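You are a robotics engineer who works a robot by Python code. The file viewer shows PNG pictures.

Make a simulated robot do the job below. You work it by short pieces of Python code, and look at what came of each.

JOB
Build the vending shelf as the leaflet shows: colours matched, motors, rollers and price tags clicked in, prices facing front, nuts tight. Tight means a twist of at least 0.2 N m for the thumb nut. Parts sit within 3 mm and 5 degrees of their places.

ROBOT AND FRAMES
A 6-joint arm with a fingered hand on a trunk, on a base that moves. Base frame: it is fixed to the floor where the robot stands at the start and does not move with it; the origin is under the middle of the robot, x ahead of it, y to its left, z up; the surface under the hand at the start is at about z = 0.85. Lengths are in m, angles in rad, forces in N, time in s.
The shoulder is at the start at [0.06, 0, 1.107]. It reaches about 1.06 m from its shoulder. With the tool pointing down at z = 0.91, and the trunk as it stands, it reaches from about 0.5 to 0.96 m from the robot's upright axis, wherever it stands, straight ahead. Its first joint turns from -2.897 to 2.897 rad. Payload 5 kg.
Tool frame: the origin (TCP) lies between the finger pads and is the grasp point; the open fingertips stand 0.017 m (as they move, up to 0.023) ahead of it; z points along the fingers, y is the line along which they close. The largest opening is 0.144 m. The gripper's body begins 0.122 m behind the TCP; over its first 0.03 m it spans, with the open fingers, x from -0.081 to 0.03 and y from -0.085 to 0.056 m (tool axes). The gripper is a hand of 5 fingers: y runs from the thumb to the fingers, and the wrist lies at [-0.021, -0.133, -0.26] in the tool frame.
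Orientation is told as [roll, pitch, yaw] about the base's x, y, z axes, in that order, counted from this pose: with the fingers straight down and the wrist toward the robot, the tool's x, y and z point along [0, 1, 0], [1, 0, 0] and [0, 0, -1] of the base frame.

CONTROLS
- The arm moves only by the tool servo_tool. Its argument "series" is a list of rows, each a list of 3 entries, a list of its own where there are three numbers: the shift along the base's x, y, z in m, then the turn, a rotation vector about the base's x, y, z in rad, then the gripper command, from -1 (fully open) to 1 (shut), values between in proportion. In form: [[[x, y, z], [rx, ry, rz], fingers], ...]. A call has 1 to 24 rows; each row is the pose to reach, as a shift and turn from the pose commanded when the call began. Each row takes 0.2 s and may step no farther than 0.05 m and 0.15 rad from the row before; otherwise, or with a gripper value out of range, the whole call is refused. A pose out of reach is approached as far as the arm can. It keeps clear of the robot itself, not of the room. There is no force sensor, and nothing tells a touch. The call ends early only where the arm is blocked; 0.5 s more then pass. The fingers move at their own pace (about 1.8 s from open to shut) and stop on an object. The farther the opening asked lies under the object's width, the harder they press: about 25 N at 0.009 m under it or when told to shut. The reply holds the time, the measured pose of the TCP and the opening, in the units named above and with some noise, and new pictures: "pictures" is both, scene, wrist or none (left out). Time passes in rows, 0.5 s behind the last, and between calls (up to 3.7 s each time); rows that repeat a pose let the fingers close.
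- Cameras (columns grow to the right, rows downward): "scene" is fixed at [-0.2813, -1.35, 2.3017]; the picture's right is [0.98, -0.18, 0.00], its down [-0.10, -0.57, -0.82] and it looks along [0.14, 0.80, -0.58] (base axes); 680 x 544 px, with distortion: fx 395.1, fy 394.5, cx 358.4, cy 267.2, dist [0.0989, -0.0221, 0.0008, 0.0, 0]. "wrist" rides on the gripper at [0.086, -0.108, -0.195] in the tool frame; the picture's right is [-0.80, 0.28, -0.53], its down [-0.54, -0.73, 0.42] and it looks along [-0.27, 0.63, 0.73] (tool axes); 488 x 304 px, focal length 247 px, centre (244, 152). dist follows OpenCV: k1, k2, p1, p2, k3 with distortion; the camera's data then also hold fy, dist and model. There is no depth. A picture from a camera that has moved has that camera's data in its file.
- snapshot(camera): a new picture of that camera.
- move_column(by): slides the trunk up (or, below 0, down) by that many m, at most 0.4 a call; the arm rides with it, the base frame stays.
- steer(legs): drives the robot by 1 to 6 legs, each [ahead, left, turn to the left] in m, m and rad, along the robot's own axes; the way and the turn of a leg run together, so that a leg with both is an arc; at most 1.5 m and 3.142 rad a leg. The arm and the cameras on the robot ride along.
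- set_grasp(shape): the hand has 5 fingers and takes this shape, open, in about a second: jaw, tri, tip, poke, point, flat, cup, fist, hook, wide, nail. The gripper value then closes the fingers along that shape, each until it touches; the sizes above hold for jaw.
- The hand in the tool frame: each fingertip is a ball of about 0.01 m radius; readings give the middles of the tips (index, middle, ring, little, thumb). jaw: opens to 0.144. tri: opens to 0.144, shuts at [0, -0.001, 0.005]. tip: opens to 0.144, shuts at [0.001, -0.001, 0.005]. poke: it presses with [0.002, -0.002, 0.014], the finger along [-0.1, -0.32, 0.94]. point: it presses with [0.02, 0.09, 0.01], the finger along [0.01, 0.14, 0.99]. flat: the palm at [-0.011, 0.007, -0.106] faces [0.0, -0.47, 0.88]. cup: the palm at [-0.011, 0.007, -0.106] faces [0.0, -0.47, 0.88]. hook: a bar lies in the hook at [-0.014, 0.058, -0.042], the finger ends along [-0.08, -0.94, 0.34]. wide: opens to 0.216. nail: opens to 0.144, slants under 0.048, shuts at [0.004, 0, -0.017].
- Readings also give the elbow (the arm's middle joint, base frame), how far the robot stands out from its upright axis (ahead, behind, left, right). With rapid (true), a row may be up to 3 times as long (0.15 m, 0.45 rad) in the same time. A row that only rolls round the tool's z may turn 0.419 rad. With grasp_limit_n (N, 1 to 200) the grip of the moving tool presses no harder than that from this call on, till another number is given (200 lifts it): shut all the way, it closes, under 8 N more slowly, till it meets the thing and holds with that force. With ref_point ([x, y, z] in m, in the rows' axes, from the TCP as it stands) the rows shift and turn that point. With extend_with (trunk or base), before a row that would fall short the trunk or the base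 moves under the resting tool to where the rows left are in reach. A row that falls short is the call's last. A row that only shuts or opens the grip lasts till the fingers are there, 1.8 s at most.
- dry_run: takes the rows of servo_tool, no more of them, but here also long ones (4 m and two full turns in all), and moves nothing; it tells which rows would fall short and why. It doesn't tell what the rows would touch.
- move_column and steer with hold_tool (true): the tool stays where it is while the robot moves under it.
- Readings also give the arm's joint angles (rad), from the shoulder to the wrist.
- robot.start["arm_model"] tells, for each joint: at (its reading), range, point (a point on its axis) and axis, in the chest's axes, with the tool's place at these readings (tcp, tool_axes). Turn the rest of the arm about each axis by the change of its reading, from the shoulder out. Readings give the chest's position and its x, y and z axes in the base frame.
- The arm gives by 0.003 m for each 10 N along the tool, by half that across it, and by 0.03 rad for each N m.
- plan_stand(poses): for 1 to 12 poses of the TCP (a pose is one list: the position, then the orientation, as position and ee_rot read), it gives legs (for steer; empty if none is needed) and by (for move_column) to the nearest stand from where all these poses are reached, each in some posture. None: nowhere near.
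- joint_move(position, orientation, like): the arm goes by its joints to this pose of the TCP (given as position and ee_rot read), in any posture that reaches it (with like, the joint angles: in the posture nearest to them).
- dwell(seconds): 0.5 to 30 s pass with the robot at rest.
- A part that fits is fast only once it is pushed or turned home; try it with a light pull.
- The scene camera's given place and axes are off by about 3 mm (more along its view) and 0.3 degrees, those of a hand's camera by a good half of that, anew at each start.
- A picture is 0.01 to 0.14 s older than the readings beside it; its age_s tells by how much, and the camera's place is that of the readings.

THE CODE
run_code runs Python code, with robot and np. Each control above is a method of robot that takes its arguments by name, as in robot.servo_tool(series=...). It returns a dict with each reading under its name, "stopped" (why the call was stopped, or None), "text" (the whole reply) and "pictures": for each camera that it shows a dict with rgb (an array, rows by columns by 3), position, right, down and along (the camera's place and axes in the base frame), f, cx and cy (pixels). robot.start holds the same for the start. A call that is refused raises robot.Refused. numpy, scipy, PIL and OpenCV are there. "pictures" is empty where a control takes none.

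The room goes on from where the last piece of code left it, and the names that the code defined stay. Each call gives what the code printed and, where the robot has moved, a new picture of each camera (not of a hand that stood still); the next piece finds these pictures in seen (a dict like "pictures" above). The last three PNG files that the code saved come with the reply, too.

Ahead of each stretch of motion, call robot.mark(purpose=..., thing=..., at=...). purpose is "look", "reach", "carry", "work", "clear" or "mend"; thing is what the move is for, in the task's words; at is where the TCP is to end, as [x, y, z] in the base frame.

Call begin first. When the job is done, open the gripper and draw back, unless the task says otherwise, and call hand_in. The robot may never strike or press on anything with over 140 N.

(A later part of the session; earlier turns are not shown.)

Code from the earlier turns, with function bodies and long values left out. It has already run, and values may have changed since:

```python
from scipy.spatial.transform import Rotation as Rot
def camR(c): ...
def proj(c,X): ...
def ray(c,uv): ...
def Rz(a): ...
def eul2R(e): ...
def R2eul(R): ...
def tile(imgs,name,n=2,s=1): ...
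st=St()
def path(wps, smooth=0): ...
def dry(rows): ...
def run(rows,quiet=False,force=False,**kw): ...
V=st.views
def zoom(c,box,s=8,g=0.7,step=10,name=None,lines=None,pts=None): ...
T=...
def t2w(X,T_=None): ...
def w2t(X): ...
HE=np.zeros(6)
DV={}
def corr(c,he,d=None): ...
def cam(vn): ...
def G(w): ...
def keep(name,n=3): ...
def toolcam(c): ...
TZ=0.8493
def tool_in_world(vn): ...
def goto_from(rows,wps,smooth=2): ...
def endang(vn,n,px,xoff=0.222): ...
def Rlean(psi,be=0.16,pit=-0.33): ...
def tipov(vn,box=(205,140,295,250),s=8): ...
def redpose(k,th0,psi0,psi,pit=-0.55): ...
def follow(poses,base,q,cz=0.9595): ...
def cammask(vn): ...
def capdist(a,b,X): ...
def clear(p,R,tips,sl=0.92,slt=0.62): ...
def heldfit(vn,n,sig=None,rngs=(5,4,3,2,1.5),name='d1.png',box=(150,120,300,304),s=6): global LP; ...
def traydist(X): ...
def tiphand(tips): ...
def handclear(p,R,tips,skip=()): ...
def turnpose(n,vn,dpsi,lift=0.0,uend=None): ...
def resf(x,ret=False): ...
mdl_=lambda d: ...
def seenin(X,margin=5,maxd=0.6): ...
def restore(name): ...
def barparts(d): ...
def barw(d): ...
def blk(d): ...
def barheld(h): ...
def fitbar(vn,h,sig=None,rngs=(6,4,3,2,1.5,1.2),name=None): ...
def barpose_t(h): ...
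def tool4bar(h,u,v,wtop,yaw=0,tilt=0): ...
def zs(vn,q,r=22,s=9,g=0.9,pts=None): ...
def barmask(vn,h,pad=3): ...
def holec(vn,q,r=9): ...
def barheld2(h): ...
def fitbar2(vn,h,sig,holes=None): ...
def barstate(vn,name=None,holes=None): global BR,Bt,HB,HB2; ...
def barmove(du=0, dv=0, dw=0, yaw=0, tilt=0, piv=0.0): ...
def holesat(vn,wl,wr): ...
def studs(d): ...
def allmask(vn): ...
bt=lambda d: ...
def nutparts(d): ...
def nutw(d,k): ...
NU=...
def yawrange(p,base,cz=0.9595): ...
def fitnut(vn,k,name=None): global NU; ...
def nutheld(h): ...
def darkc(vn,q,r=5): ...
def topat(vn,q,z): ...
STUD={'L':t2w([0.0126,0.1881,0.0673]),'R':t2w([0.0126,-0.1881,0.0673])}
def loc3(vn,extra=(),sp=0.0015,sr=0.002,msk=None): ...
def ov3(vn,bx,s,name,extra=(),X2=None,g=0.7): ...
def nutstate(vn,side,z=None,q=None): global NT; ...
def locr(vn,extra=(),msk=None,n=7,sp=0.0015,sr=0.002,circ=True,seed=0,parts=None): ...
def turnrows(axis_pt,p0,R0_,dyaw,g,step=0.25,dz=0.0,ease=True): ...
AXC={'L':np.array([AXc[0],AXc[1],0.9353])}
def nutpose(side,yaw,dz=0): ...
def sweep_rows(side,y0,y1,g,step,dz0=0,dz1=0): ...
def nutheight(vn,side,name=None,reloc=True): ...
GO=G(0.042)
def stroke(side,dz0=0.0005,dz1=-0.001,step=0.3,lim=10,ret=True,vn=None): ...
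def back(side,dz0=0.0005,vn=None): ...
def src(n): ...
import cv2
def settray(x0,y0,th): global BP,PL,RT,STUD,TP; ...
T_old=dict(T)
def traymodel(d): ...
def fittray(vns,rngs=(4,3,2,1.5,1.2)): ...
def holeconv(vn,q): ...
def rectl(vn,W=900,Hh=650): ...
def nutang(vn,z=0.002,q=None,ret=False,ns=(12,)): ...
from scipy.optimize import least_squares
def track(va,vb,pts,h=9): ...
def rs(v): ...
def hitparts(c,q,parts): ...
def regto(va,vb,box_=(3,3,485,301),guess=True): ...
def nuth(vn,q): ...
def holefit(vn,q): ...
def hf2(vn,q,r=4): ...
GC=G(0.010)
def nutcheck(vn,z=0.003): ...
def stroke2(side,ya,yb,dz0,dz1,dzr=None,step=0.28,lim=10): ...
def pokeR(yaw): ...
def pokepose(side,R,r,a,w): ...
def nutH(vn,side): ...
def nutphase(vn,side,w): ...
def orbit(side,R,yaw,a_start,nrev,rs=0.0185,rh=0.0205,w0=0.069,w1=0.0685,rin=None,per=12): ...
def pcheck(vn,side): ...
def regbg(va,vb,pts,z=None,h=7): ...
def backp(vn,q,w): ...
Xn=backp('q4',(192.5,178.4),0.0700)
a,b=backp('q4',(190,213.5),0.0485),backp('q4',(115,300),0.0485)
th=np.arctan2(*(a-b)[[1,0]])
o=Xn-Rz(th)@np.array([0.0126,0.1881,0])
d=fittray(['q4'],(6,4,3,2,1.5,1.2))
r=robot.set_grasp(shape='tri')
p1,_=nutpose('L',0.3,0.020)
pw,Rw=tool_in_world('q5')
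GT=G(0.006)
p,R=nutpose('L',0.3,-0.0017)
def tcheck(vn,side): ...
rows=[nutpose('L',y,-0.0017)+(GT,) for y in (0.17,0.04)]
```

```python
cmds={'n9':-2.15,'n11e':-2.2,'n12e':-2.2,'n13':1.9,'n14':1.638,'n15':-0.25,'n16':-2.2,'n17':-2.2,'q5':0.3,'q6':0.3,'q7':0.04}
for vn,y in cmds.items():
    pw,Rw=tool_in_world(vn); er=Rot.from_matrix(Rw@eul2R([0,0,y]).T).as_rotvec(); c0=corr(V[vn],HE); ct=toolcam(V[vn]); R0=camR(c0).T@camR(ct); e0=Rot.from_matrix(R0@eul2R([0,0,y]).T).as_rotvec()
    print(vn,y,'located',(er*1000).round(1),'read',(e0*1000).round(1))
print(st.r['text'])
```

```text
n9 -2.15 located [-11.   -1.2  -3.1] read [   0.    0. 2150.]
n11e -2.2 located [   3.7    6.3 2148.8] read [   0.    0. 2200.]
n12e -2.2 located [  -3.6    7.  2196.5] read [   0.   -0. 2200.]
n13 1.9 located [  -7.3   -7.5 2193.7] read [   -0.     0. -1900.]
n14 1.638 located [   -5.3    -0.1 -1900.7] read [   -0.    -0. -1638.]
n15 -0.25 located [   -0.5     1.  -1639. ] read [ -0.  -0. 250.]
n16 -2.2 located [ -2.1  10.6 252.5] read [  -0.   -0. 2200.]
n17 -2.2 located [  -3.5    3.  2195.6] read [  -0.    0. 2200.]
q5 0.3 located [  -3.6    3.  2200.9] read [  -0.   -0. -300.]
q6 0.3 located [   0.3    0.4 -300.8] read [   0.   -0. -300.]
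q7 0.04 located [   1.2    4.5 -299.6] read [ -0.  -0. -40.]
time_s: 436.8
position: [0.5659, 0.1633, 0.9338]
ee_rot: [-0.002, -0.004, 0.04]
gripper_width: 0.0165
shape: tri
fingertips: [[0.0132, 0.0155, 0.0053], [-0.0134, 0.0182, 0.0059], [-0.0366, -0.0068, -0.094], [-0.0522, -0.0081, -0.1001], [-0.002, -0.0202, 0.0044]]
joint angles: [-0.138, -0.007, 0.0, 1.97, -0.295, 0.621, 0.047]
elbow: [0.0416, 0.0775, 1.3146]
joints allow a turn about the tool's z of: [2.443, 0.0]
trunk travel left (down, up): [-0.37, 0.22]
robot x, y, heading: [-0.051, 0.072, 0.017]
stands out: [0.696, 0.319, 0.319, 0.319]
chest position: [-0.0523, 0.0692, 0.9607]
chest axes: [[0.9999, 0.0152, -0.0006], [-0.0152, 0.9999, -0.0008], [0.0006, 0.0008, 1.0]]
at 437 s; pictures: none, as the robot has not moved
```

```python
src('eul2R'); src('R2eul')
R0=np.array([[0,1,0],[1,0,0],[0,0,-1.]])
print(R2eul(st.R))
import types, builtins, dis
def gl(f):
    s=set()
    def rec(co):
        for i in dis.get_instructions(co):
            if i.opname=='LOAD_GLOBAL': s.add(i.argval)
        for k in co.co_consts:
            if isinstance(k,types.CodeType): rec(k)
    rec(f.__code__); return s
dep={}
for n_,f_ in list(globals().items()):
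    if isinstance(f_,types.FunctionType) and str(f_.__code__.co_filename).startswith('code'):
        for g_ in gl(f_):
            if g_ in globals() and not callable(globals()[g_]) and not isinstance(globals()[g_],types.ModuleType): dep.setdefault(g_,[]).append(n_)
print({k:v[:3] for k,v in dep.items()})
def yawerr(vn,y):
    pw,Rw=tool_in_world(vn); cc=corr(V[vn],HE); ct=toolcam(V[vn]); Rr=camR(cc).T@camR(ct)
    return [(Rot.from_matrix(A@eul2R([0,0,y]).T).as_rotvec()*1000).round(1) for A in (Rw,Rr)]
for vn,y in cmds.items(): print(vn,y,yawerr(vn,y))
```

```text
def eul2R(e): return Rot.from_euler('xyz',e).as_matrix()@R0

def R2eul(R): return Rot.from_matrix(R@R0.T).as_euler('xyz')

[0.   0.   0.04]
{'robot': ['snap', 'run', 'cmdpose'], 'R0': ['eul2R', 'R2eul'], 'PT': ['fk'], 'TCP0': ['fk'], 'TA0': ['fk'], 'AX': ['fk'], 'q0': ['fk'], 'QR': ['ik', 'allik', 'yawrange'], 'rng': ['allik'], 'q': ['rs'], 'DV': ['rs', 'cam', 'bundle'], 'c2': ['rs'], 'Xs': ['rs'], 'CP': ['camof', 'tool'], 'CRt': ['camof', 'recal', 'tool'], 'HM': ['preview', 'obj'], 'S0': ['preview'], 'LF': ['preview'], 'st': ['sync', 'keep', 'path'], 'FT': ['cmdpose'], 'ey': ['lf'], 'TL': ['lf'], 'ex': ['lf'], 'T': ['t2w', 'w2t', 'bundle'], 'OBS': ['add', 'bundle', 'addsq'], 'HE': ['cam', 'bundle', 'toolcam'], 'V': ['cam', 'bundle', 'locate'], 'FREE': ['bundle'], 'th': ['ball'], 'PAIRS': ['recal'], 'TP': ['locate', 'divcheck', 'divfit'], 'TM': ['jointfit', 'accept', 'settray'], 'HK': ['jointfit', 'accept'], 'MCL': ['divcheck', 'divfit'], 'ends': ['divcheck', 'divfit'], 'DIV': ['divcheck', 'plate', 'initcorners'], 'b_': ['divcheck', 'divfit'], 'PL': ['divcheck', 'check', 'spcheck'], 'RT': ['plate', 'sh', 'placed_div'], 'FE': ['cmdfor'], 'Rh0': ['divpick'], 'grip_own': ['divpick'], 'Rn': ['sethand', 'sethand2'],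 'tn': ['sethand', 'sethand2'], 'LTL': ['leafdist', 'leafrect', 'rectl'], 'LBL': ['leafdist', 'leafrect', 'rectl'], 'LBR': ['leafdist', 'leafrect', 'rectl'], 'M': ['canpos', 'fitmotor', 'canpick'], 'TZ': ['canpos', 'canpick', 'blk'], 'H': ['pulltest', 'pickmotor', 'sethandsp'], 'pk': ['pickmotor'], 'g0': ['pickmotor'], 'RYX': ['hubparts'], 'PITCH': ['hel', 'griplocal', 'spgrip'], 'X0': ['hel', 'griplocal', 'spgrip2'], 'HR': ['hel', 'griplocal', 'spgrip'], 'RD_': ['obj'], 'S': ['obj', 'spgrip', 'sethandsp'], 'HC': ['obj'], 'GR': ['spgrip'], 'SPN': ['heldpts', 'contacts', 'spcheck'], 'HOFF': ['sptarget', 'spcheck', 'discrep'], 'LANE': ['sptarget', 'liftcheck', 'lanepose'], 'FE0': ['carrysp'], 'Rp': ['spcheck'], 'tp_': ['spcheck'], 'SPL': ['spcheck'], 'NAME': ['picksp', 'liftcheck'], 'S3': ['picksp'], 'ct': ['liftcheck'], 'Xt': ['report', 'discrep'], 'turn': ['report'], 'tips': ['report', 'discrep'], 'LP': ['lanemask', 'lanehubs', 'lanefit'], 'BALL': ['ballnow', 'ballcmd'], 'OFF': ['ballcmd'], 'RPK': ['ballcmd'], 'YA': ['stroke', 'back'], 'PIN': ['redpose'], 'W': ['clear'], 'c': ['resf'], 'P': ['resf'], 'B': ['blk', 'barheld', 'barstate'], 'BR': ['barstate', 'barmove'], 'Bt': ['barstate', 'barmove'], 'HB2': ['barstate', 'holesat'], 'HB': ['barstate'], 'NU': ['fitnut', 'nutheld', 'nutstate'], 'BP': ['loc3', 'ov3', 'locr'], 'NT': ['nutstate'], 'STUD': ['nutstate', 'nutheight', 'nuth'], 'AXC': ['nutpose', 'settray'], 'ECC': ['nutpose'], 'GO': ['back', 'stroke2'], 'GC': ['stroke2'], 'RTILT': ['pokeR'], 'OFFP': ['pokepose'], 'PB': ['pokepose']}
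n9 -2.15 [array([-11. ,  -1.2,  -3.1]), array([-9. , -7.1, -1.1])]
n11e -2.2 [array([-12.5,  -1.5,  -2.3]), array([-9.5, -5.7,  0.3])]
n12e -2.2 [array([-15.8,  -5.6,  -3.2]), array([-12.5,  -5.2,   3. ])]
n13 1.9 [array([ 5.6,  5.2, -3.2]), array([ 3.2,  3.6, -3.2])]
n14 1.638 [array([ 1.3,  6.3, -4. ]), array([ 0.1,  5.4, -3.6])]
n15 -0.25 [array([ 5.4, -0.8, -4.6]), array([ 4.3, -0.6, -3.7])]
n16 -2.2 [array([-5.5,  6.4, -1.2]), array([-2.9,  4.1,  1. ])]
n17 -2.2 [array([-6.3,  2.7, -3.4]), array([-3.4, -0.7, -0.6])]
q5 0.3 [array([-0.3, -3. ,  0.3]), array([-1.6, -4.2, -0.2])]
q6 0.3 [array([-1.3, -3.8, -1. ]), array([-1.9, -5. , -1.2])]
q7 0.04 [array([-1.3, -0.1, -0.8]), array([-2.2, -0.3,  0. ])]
at 437 s; pictures: none, as the robot has not moved
```

```python
GT=G(0.004)
rows=[(st.p,st.R,GT)]+[nutpose('L',y,-0.0017)+(GT,) for y in (-0.075,-0.19)]
run(rows,force=True,grasp_limit_n=40); tcheck('q8','L'); print(yawerr('q8',-0.19))
tile([zoom(V[v],(205,170,275,240),12,0.8) for v in('q7','q8')],'q8z.png',2)
```

```text
t 437.8 pos [0.5672, 0.1632, 0.934] err mm [1.6 0.6 0.4] rot err [-0.004 -0.009  0.003] w 0.015 stopped None
locate 454 [249, 249, 249, 247, 246, 246, 236, 211] [-0.1 -0.9 -0.8  1.2  0.  -1.9]
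q8 hole [240.9 205.9] w 71.80 miss 0.23 phase [0.147, 3.4] tcp [ 12.  188.   72.3] yaw err -0.0005 [[12.2, 14.9, 5.0], [-12.6, 17.9, 6.2], [-2.0, -20.2, 4.4]]
[array([-1.2, -8.6, -0.5]), array([-2.4, -8.6,  1.3])]
at 438 s; pictures: scene, wrist, q8z.png
```

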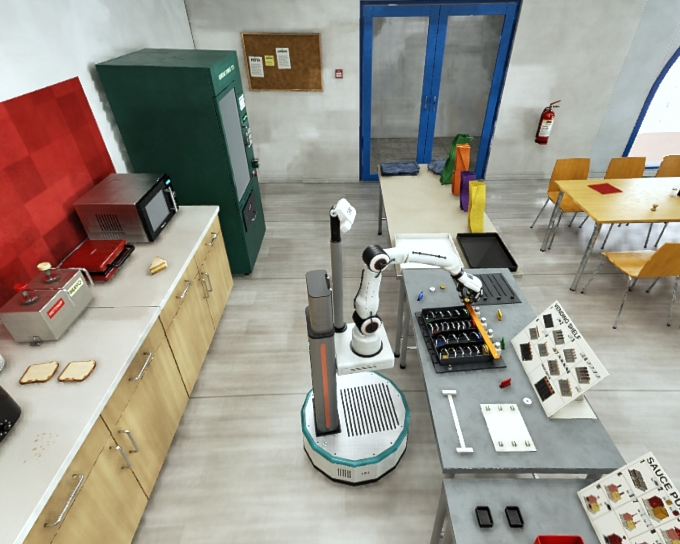

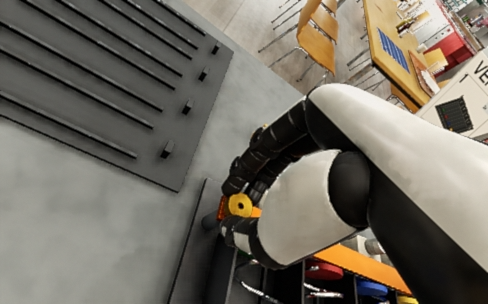

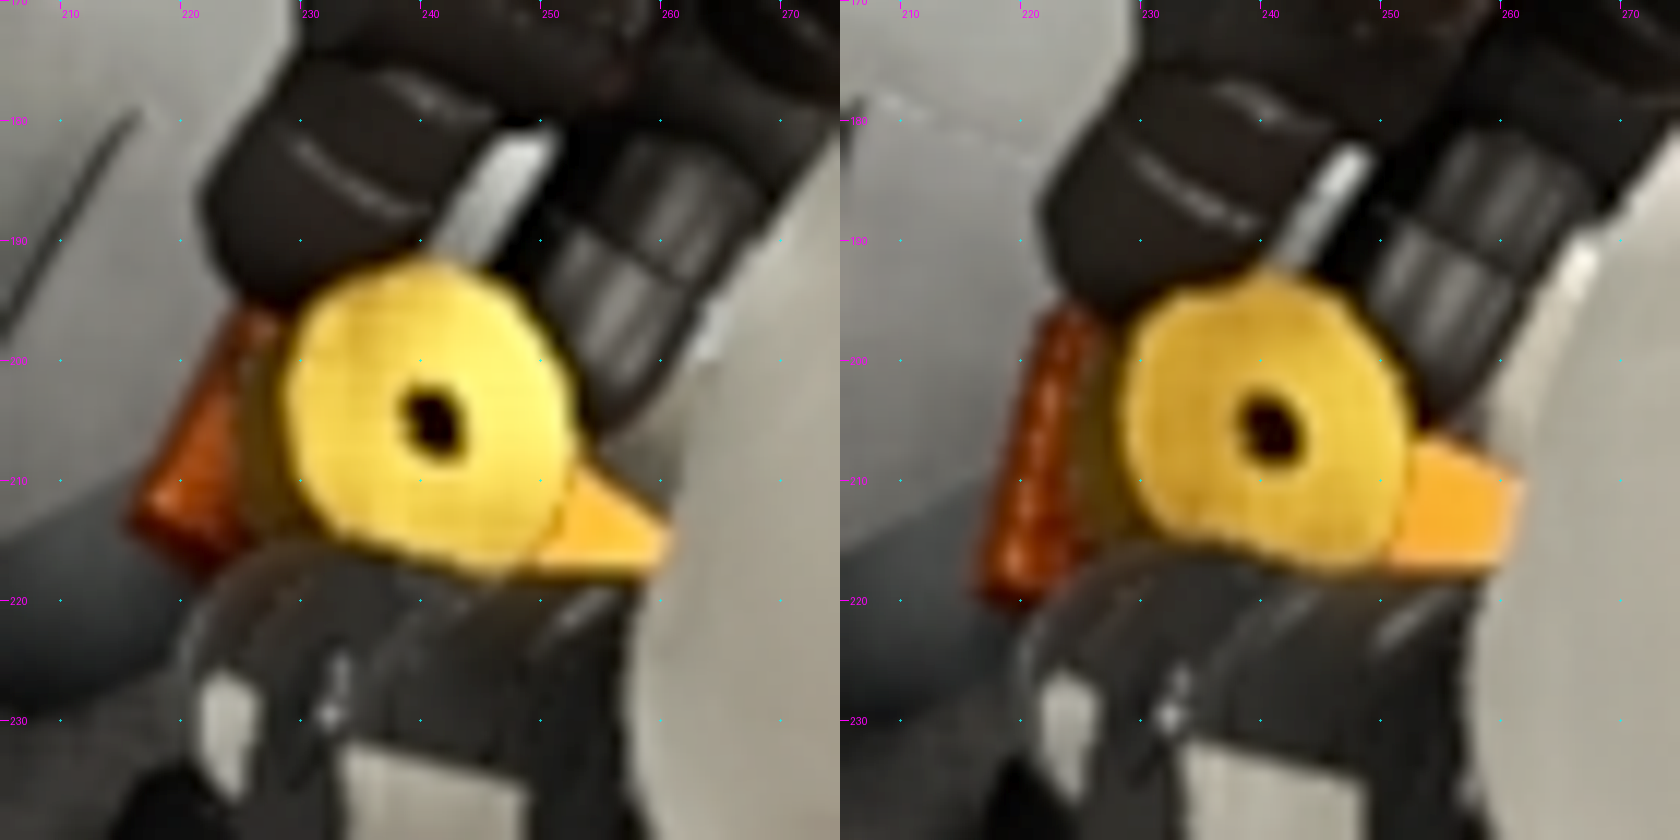

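```python
rows=[nutpose('L',y,-0.0017)+(GT,) for y in (-0.32,-0.45)]
run(rows,force=True); tcheck('q9','L'); print(yawerr('q9',-0.45))
tile([zoom(V[v],(205,170,275,240),12,0.8) for v in('q8','q9')],'q9z.png',2)
```

```text
t 438.7 pos [0.5675, 0.1653, 0.9348] err mm [1.8 2.2 1.2] rot err [-0.004 -0.013  0.01 ] w 0.0154 stopped None
locate 318 [149, 148, 148, 147, 147, 147, 146, 143] [-0.6 -1.7 -1.4 -0.9  0.5  0.9]
q9 hole [242.4 207.5] w 72.25 miss 0.01 phase [0.235, 10.0] tcp [ 13.5 189.7  72.5] yaw err 0.0110 [[12.0, 12.2, 4.7], [-12.5, 20.8, 7.1], [-0.6, -19.9, 3.9]]
[array([ -3.1, -15.5,  11. ]), array([ -2.2, -16. ,  10.1])]
at 439 s; pictures: scene, wrist, q9z.png
```

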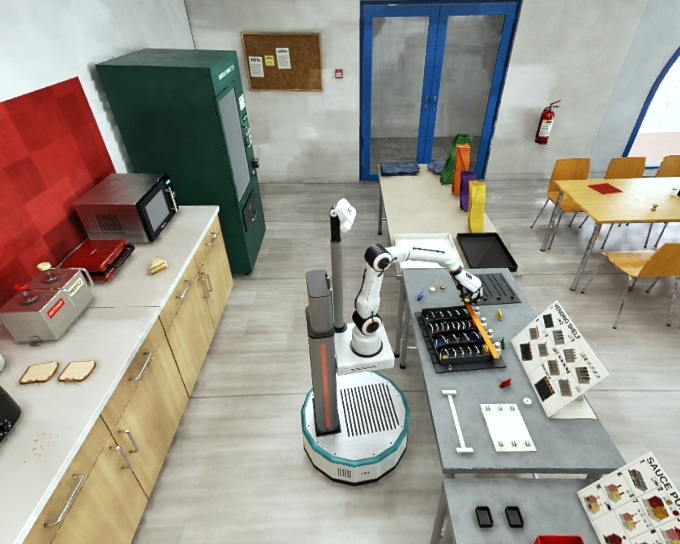

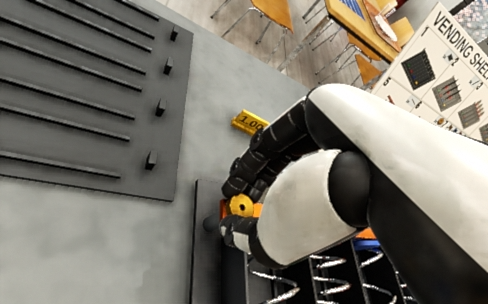

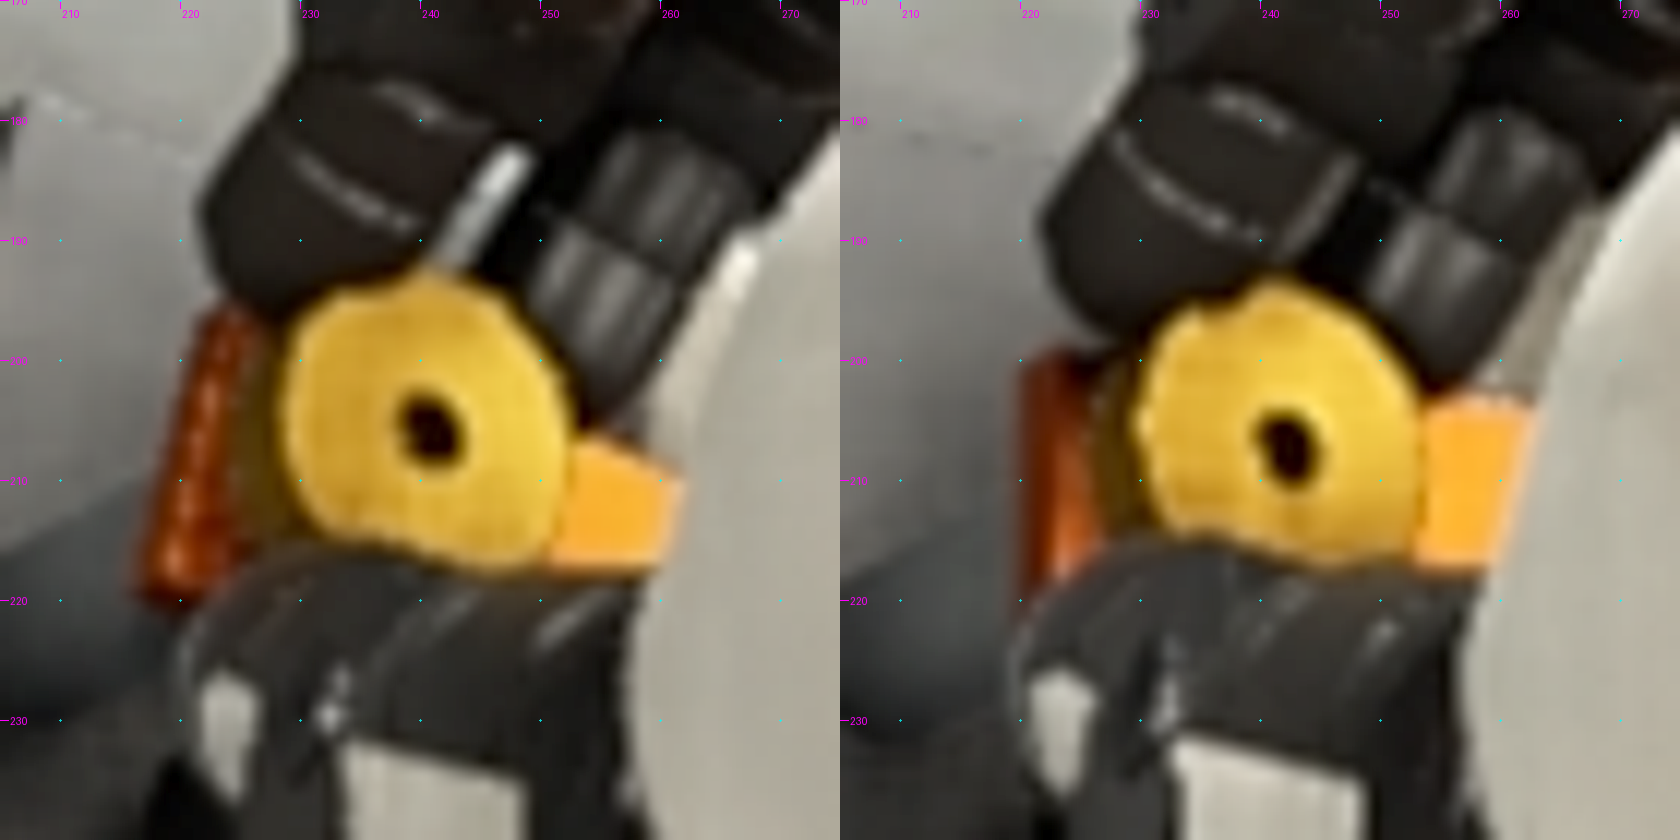

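```python
run([nutpose('L',-0.56,-0.0017)+(GT,)],force=True); tcheck('q10','L'); print(yawerr('q10',-0.56))
tile([zoom(V[v],(205,170,275,240),12,0.8) for v in('q9','q10')],'q10z.png',2)
```

```text
t 439.3 pos [0.5699, 0.1659, 0.9356] err mm [4.2 2.6 2. ] rot err [ 0.004 -0.019  0.016] w 0.0159 stopped None
locate 282 [126, 125, 125, 125, 125, 124, 79, 53] [-0.7 -2.  -0.3 -0.5  0.3 -0.1]
q10 hole [243.4 208.8] w 71.90 miss 0.41 phase [0.118, 14.1] tcp [ 14.3 191.1  73.2] yaw err 0.0159 [[11.2, 11.3, 3.8], [-11.5, 21.6, 7.4], [0.7, -20.0, 4.6]]
[array([  4.6, -17.5,  15.9]), array([  5. , -17.8,  16. ])]
at 439 s; pictures: scene, wrist, q10z.png
```

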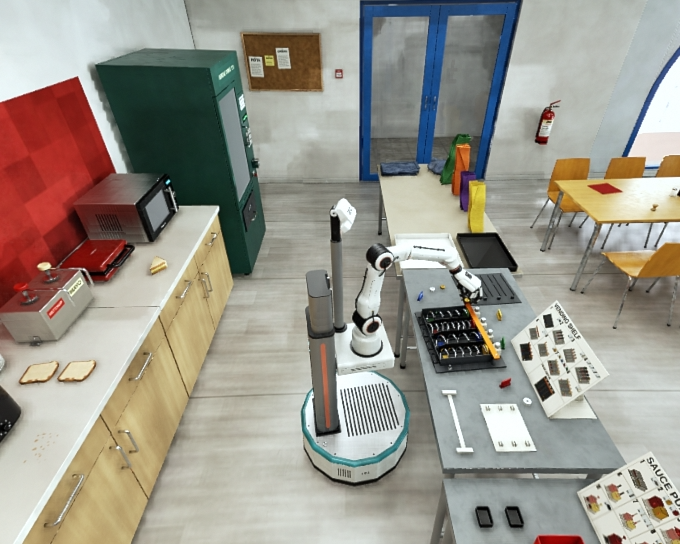

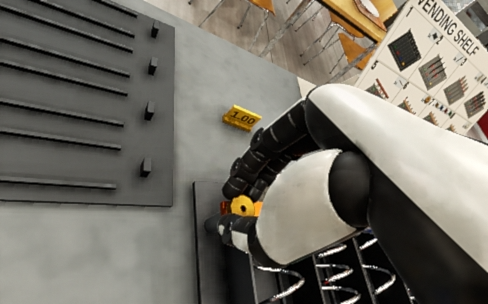

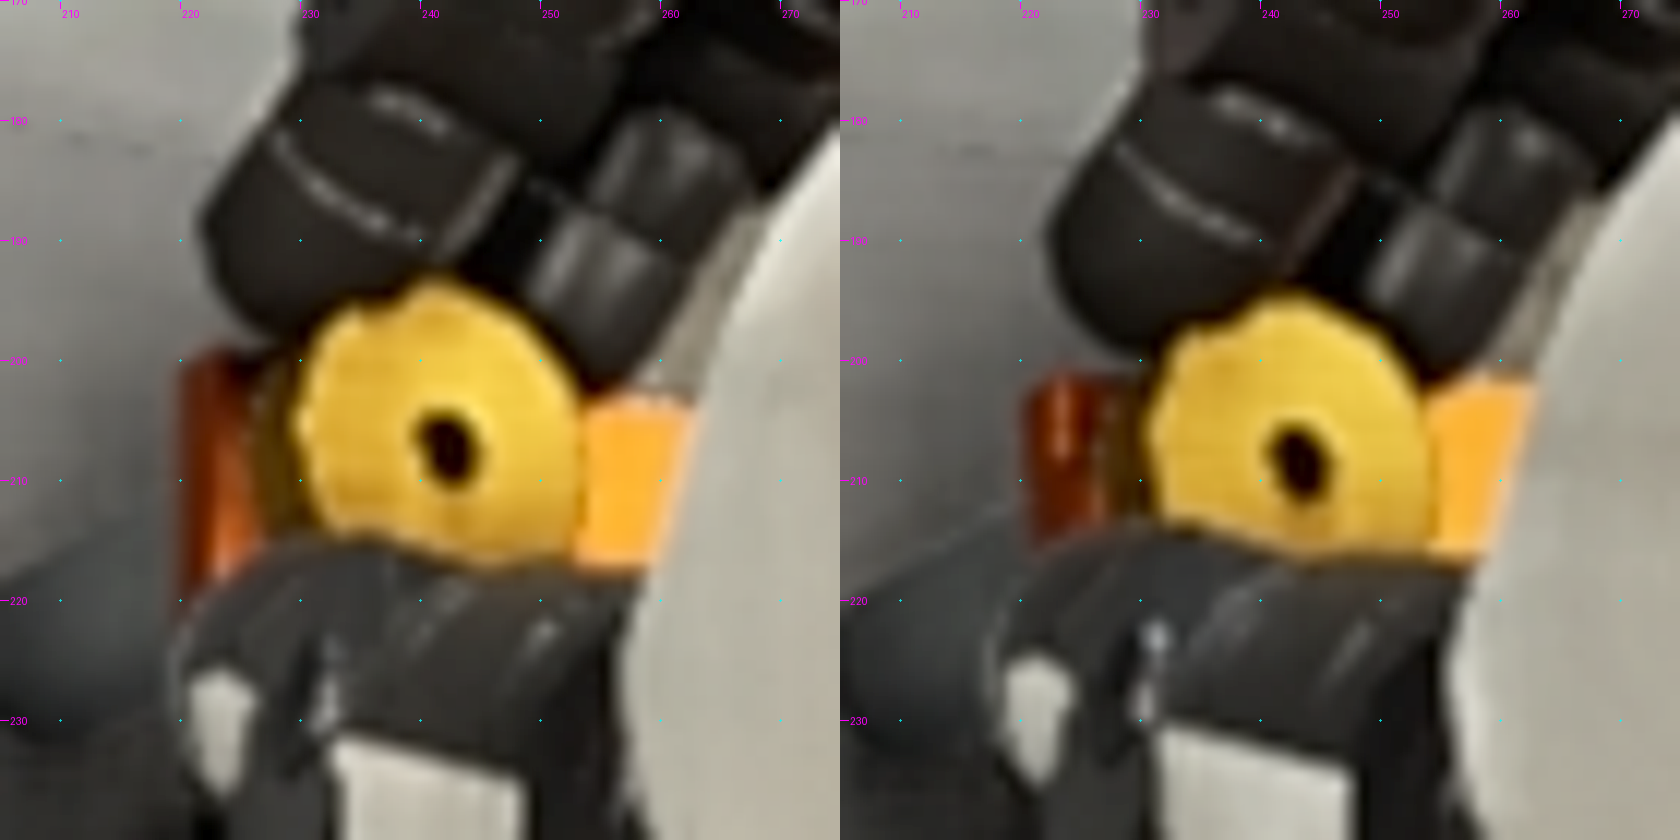

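```python
base=(-0.051,0.072,0.017)
print(yawrange(np.array([STUD['R'][0],STUD['R'][1],0.938]),base), yawrange(np.array([0.517,0.379,0.867]),base))
NU['x2'],NU['y2']=0.5172,0.3786
Rn2=eul2R([0,0,1.35]); pn=np.array([NU['x2'],NU['y2'],TZ+0.018])-Rn2@np.array([0.0005,0.002,0]); G44=G(0.044)
p,R=st.p,st.R
rows=[(p,R,G44),(p+[0,0,0.012],R,G44)]
robot.mark(purpose='clear',thing='thumb nut',at=[float(x) for x in p+[0,0,0.03]])
rows2=goto_from(rows,[(p+[0,0.004,0.034],eul2R([0,0,-0.42]),G44,0.03,0.145),(pn+[0.005,-0.03,0.085],eul2R([0,0,1.1]),G44,0.03,0.145),(pn+[0,0,0.045],Rn2,G44,0.025,0.13)],1)
assert dry(rows+rows2)
run(rows,force=True,grasp_limit_n=9)
robot.mark(purpose='reach',thing='thumb nut',at=[float(x) for x in pn])
run(rows2,force=True)
keep('r0'); fitnut('r0',2,'r0z.png')
```

```text
([np.float64(1.41), np.float64(-2.79)], np.float64(4.2), np.float64(-0.49)) ([np.float64(2.54), np.float64(-2.16)], np.float64(4.7), np.float64(0.54))
t 441.3 pos [0.5671, 0.1629, 0.9455] err mm [ 1.4 -0.4 -0.1] rot err [-0.    -0.002  0.001] w 0.0437 stopped None
t 444.8 pos [0.5168, 0.3784, 0.9126] err mm [-0.4  1.9  0.3] rot err [ 0.    -0.004  0.002] w 0.0437 stopped None
n [60] med res 0.16 x2=519.2(0.1) y2=378.6(0.2) a2=44.7(40.1)
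nut top in tool [-0.6 -0.3 49.6] off [ 1.1  2.4 -0.6]
at 445 s; pictures: scene, wrist, r0z.png
```

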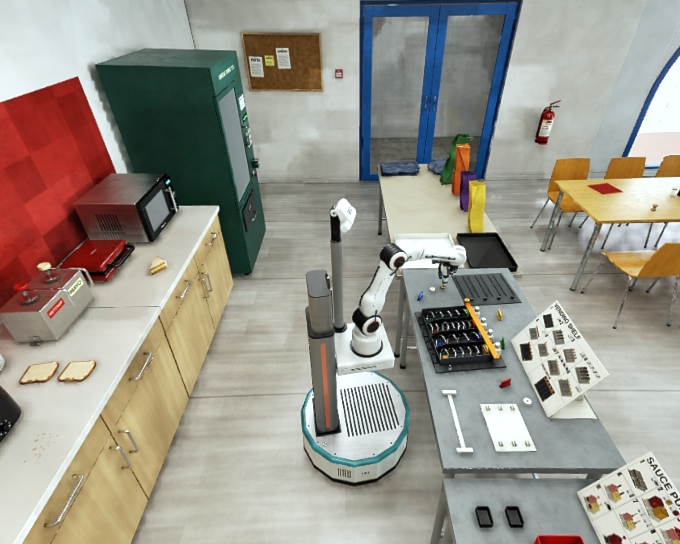

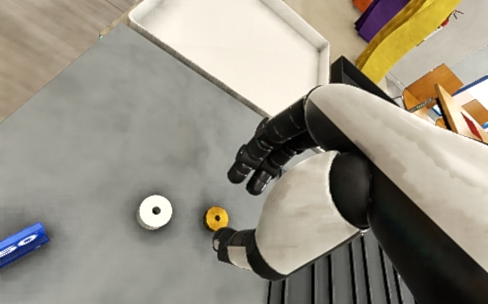

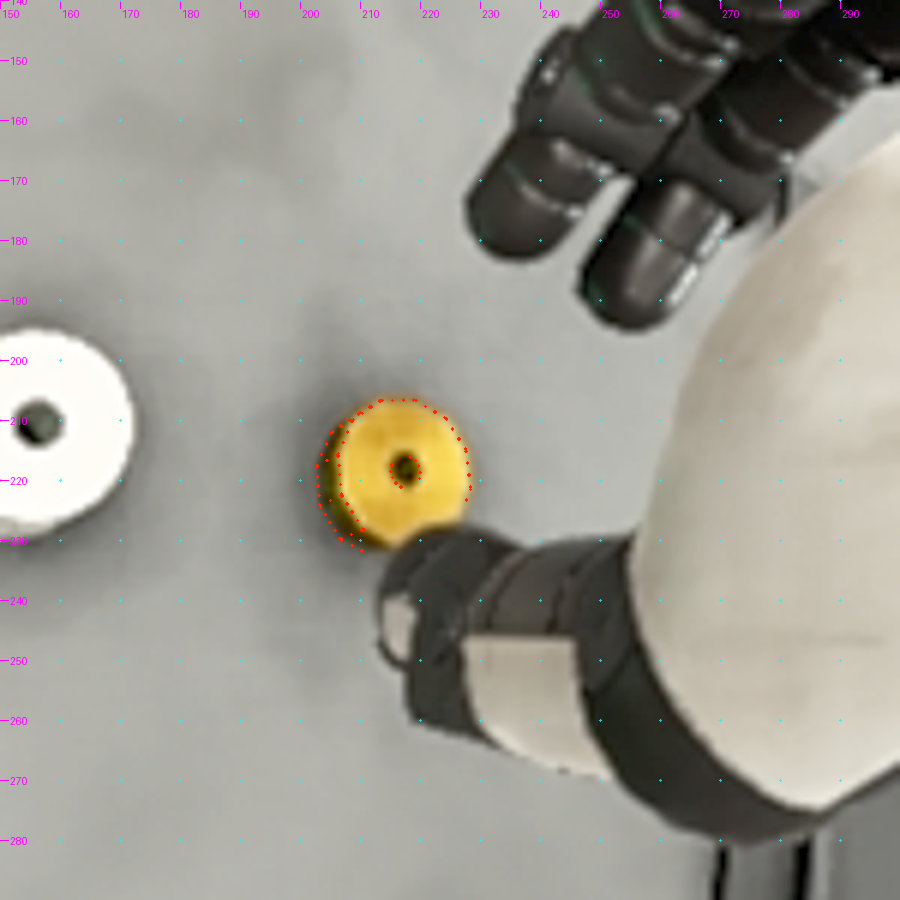

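```python
pn=pn+Rn2@np.array([-0.0008,-0.0018,0])
rows=path([(pn+[0,0,0.008],Rn2,G44,0.02),(pn,Rn2,G44)])+[(pn,Rn2,GC)]*3
run(rows,grasp_limit_n=9); keep('r1')
robot.mark(purpose='carry',thing='thumb nut',at=[float(x) for x in STUD['R']+[0,0,0.012]])
run(path([(pn+[0,0,0.006],Rn2,GC),(pn+[0,0,0.04],Rn2,GC,0.02)])); keep('r2')
for v in('r1','r2'): q=holefit(v,np.array([238.5,205.])); print(v,q,topat(v,q,0.0048),np.array(V[v]['tips'])[[0,1,4]].tolist())
tile([zoom(V[v],(205,170,275,240),12,0.8) for v in('r1','r2')],'r2z.png',2)
```

```text
t 447.2 pos [0.5199, 0.3752, 0.8689] err mm [2.3 0.6 1.6] rot err [ 0.001 -0.    -0.002] w 0.0213 stopped None
t 448.3 pos [0.5193, 0.3753, 0.9081] err mm [1.7 0.7 0.8] rot err [ 0.001 -0.001 -0.002] w 0.0213 stopped None
r1 [238.3903 204.3611] [0.0011 0.0029 0.0048] [[0.012, 0.02, 0.0049], [-0.0125, 0.0183, 0.0054], [0.0002, -0.0201, 0.0037]]
r2 [238.3508 204.2889] [0.0012 0.003  0.0048] [[0.012, 0.02, 0.0049], [-0.0125, 0.0183, 0.0054], [0.0002, -0.0201, 0.0037]]
at 448 s; pictures: scene, wrist, r2z.png
```

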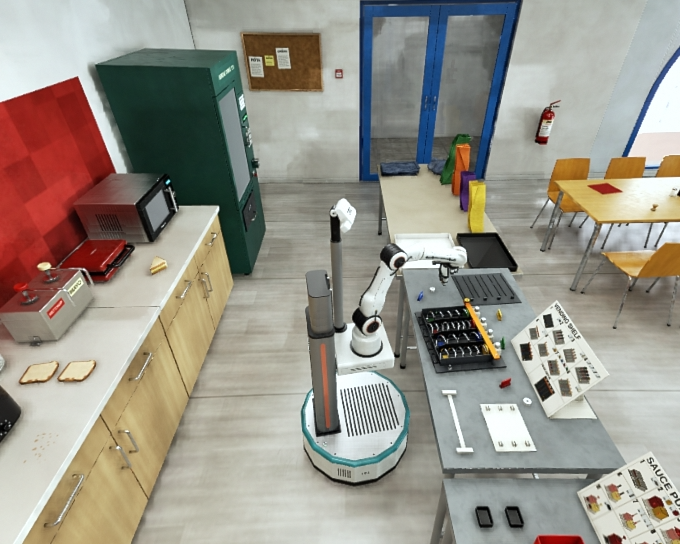

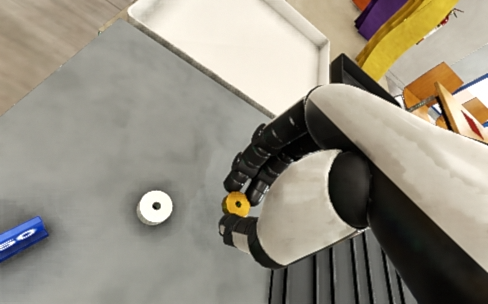

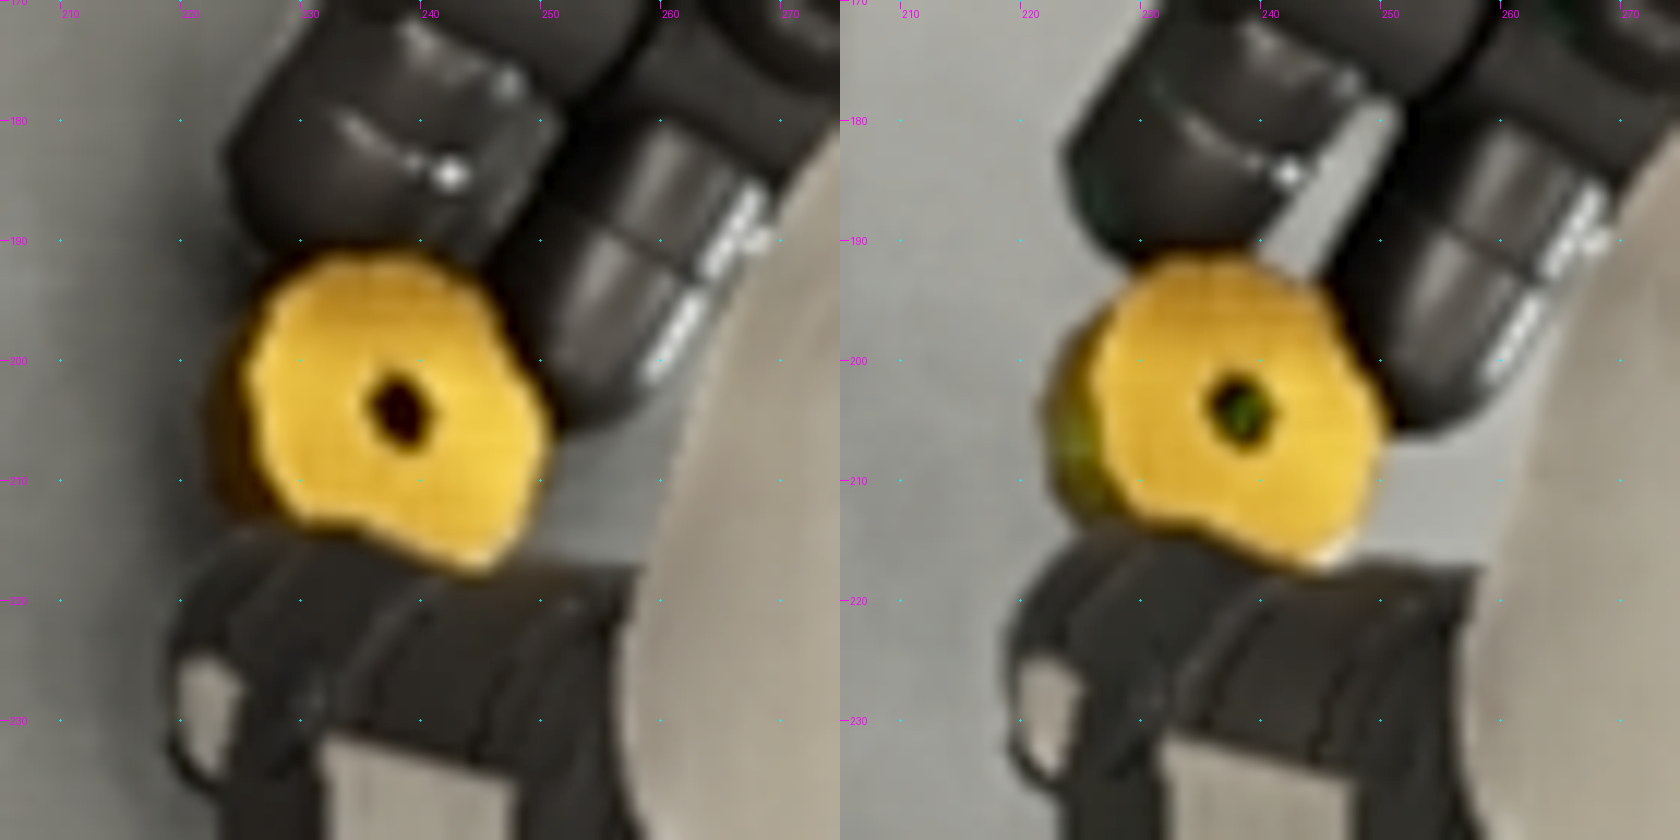

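```python
NT=topat('r2',holefit('r2',np.array([238.5,205.])),0.0053); print(NT); NU['nh']=0.0145
Rs=eul2R([0,0,1.3]); ps=STUD['R']-Rs@(NT+[0,0,NU['nh']])
rows=path([(np.array([0.525,0.33,0.965]),Rs,GC,0.035),(np.array([0.54,0.22,0.99]),Rs,GC,0.045),(ps+[0,0.05,0.04],Rs,GC,0.048),(ps+[0,0,0.02],Rs,GC,0.02)],2)
print(len(rows)); run(rows); keep('r3')
DV['r3']=np.zeros(6); d=fittray(['r3'],(6,4,3,2,1.5,1.2))
locr('r3',n=14); e=nutstate('r3','R'); ov3('r3',(0,0,330,304),3,'r3ov.png')
```

```text
[0.0009 0.0032 0.0053]
18
t 452.9 pos [0.5473, -0.216, 0.9677] err mm [ 0.2 -1.   0.3] rot err [-0.     0.003 -0.001] w 0.0213 stopped None
n [1428] med res 0.32 dx=-0.0(0.1) dy=-0.4(0.0) dth=3.0(0.4)
locate 1489 [853, 853, 853, 853, 852, 852, 852, 852, 852, 851, 850, 850, 850, 706] [-1.  -0.4  0.4  3.  -1.7 -3.1]
hole px [238.05 203.86] top in tool [1.4 3.5 5.3] nut bottom - stud tip (world mm) [-0.5  1.  18.6] tool tilt [-0.0011  0.0029]
at 453 s; pictures: scene, wrist, r3ov.png
```

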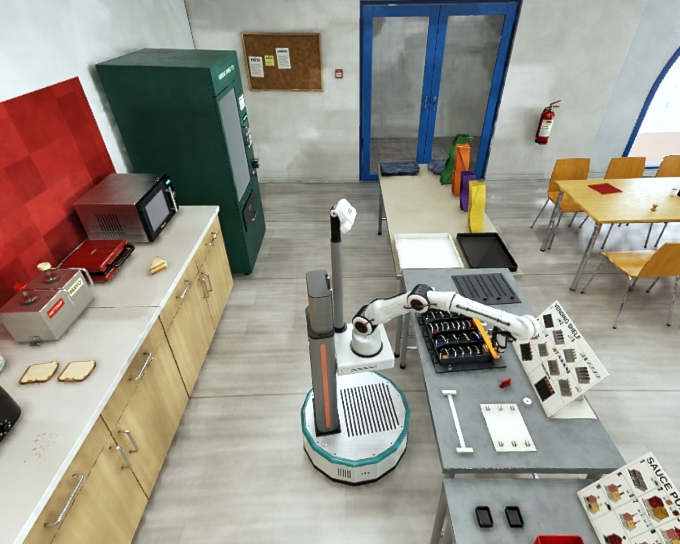

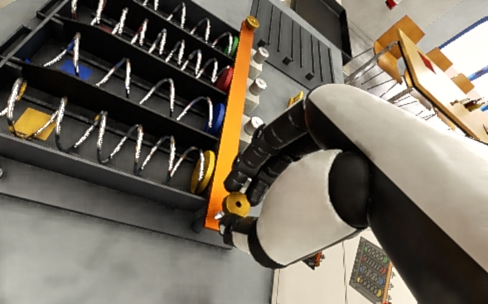

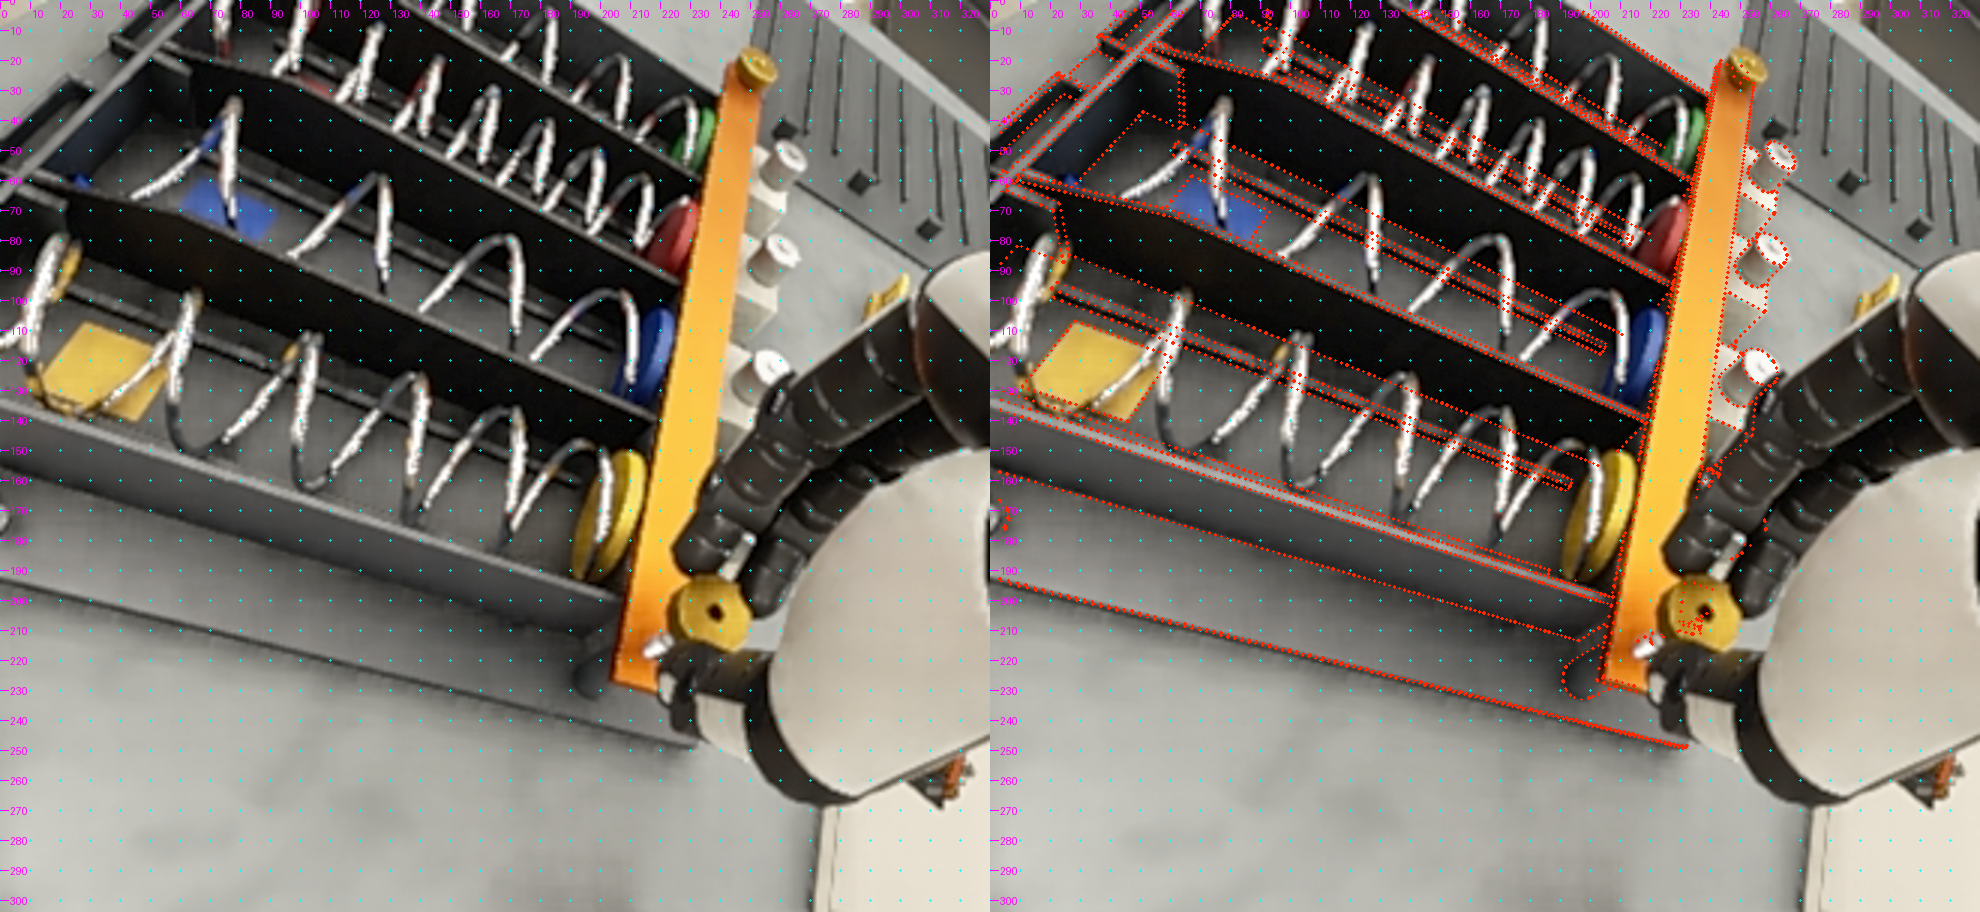

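```python
def nutstate2(vn,side,z=0.0053):
    global NT
    qq=holefit(vn,proj(toolcam(V[vn]),NT)); NT=topat(vn,qq,z); pw,Rw=tool_in_world(vn); e=pw+Rw@(NT+[0,0,NU['nh']])-STUD[side]
    print('hole px',qq.round(2),'top in tool',(NT*1000).round(1),'nut bottom - stud tip',(e*1000).round(1),'tilt',Rw[:2,2].round(4),'tcp w %.1f'%(w2t(pw)[2]*1000)); return e
e=nutstate2('r3','R')
im3=ov3('r3',(195,195,255,245),14,'r3ov2.png')
p=st.p-e+[0,0,0.0025]
run(path([(p+[0,0,0.005],Rs,GC,0.02),(p,Rs,GC)])); keep('r4'); locr('r4',n=12); e=nutstate2('r4','R'); ov3('r4',(190,180,260,245),12,'r4ov.png')
```

```text
hole px [238.46 204.28] top in tool [0.8 3.3 5.3] nut bottom - stud tip [-0.1  0.7 18.6] tilt [-0.0011  0.0029] tcp w 105.7
t 453.8 pos [0.5477, -0.2162, 0.9527] err mm [ 0.5 -0.5  1.4] rot err [ 0.002  0.003 -0.001] w 0.0213 stopped None
locate 1433 [819, 819, 819, 819, 819, 819, 818, 818, 818, 818, 817, 707] [-1.2 -0.2 -0.3  2.6 -1.5 -4.5]
hole px [238.43 204.3 ] top in tool [0.9 3.3 5.3] nut bottom - stud tip [ 0.  -0.1  2.9] tilt [-0.0011  0.0041] tcp w 89.9
at 454 s; pictures: scene, wrist, r3ov2.png, r4ov.png
```

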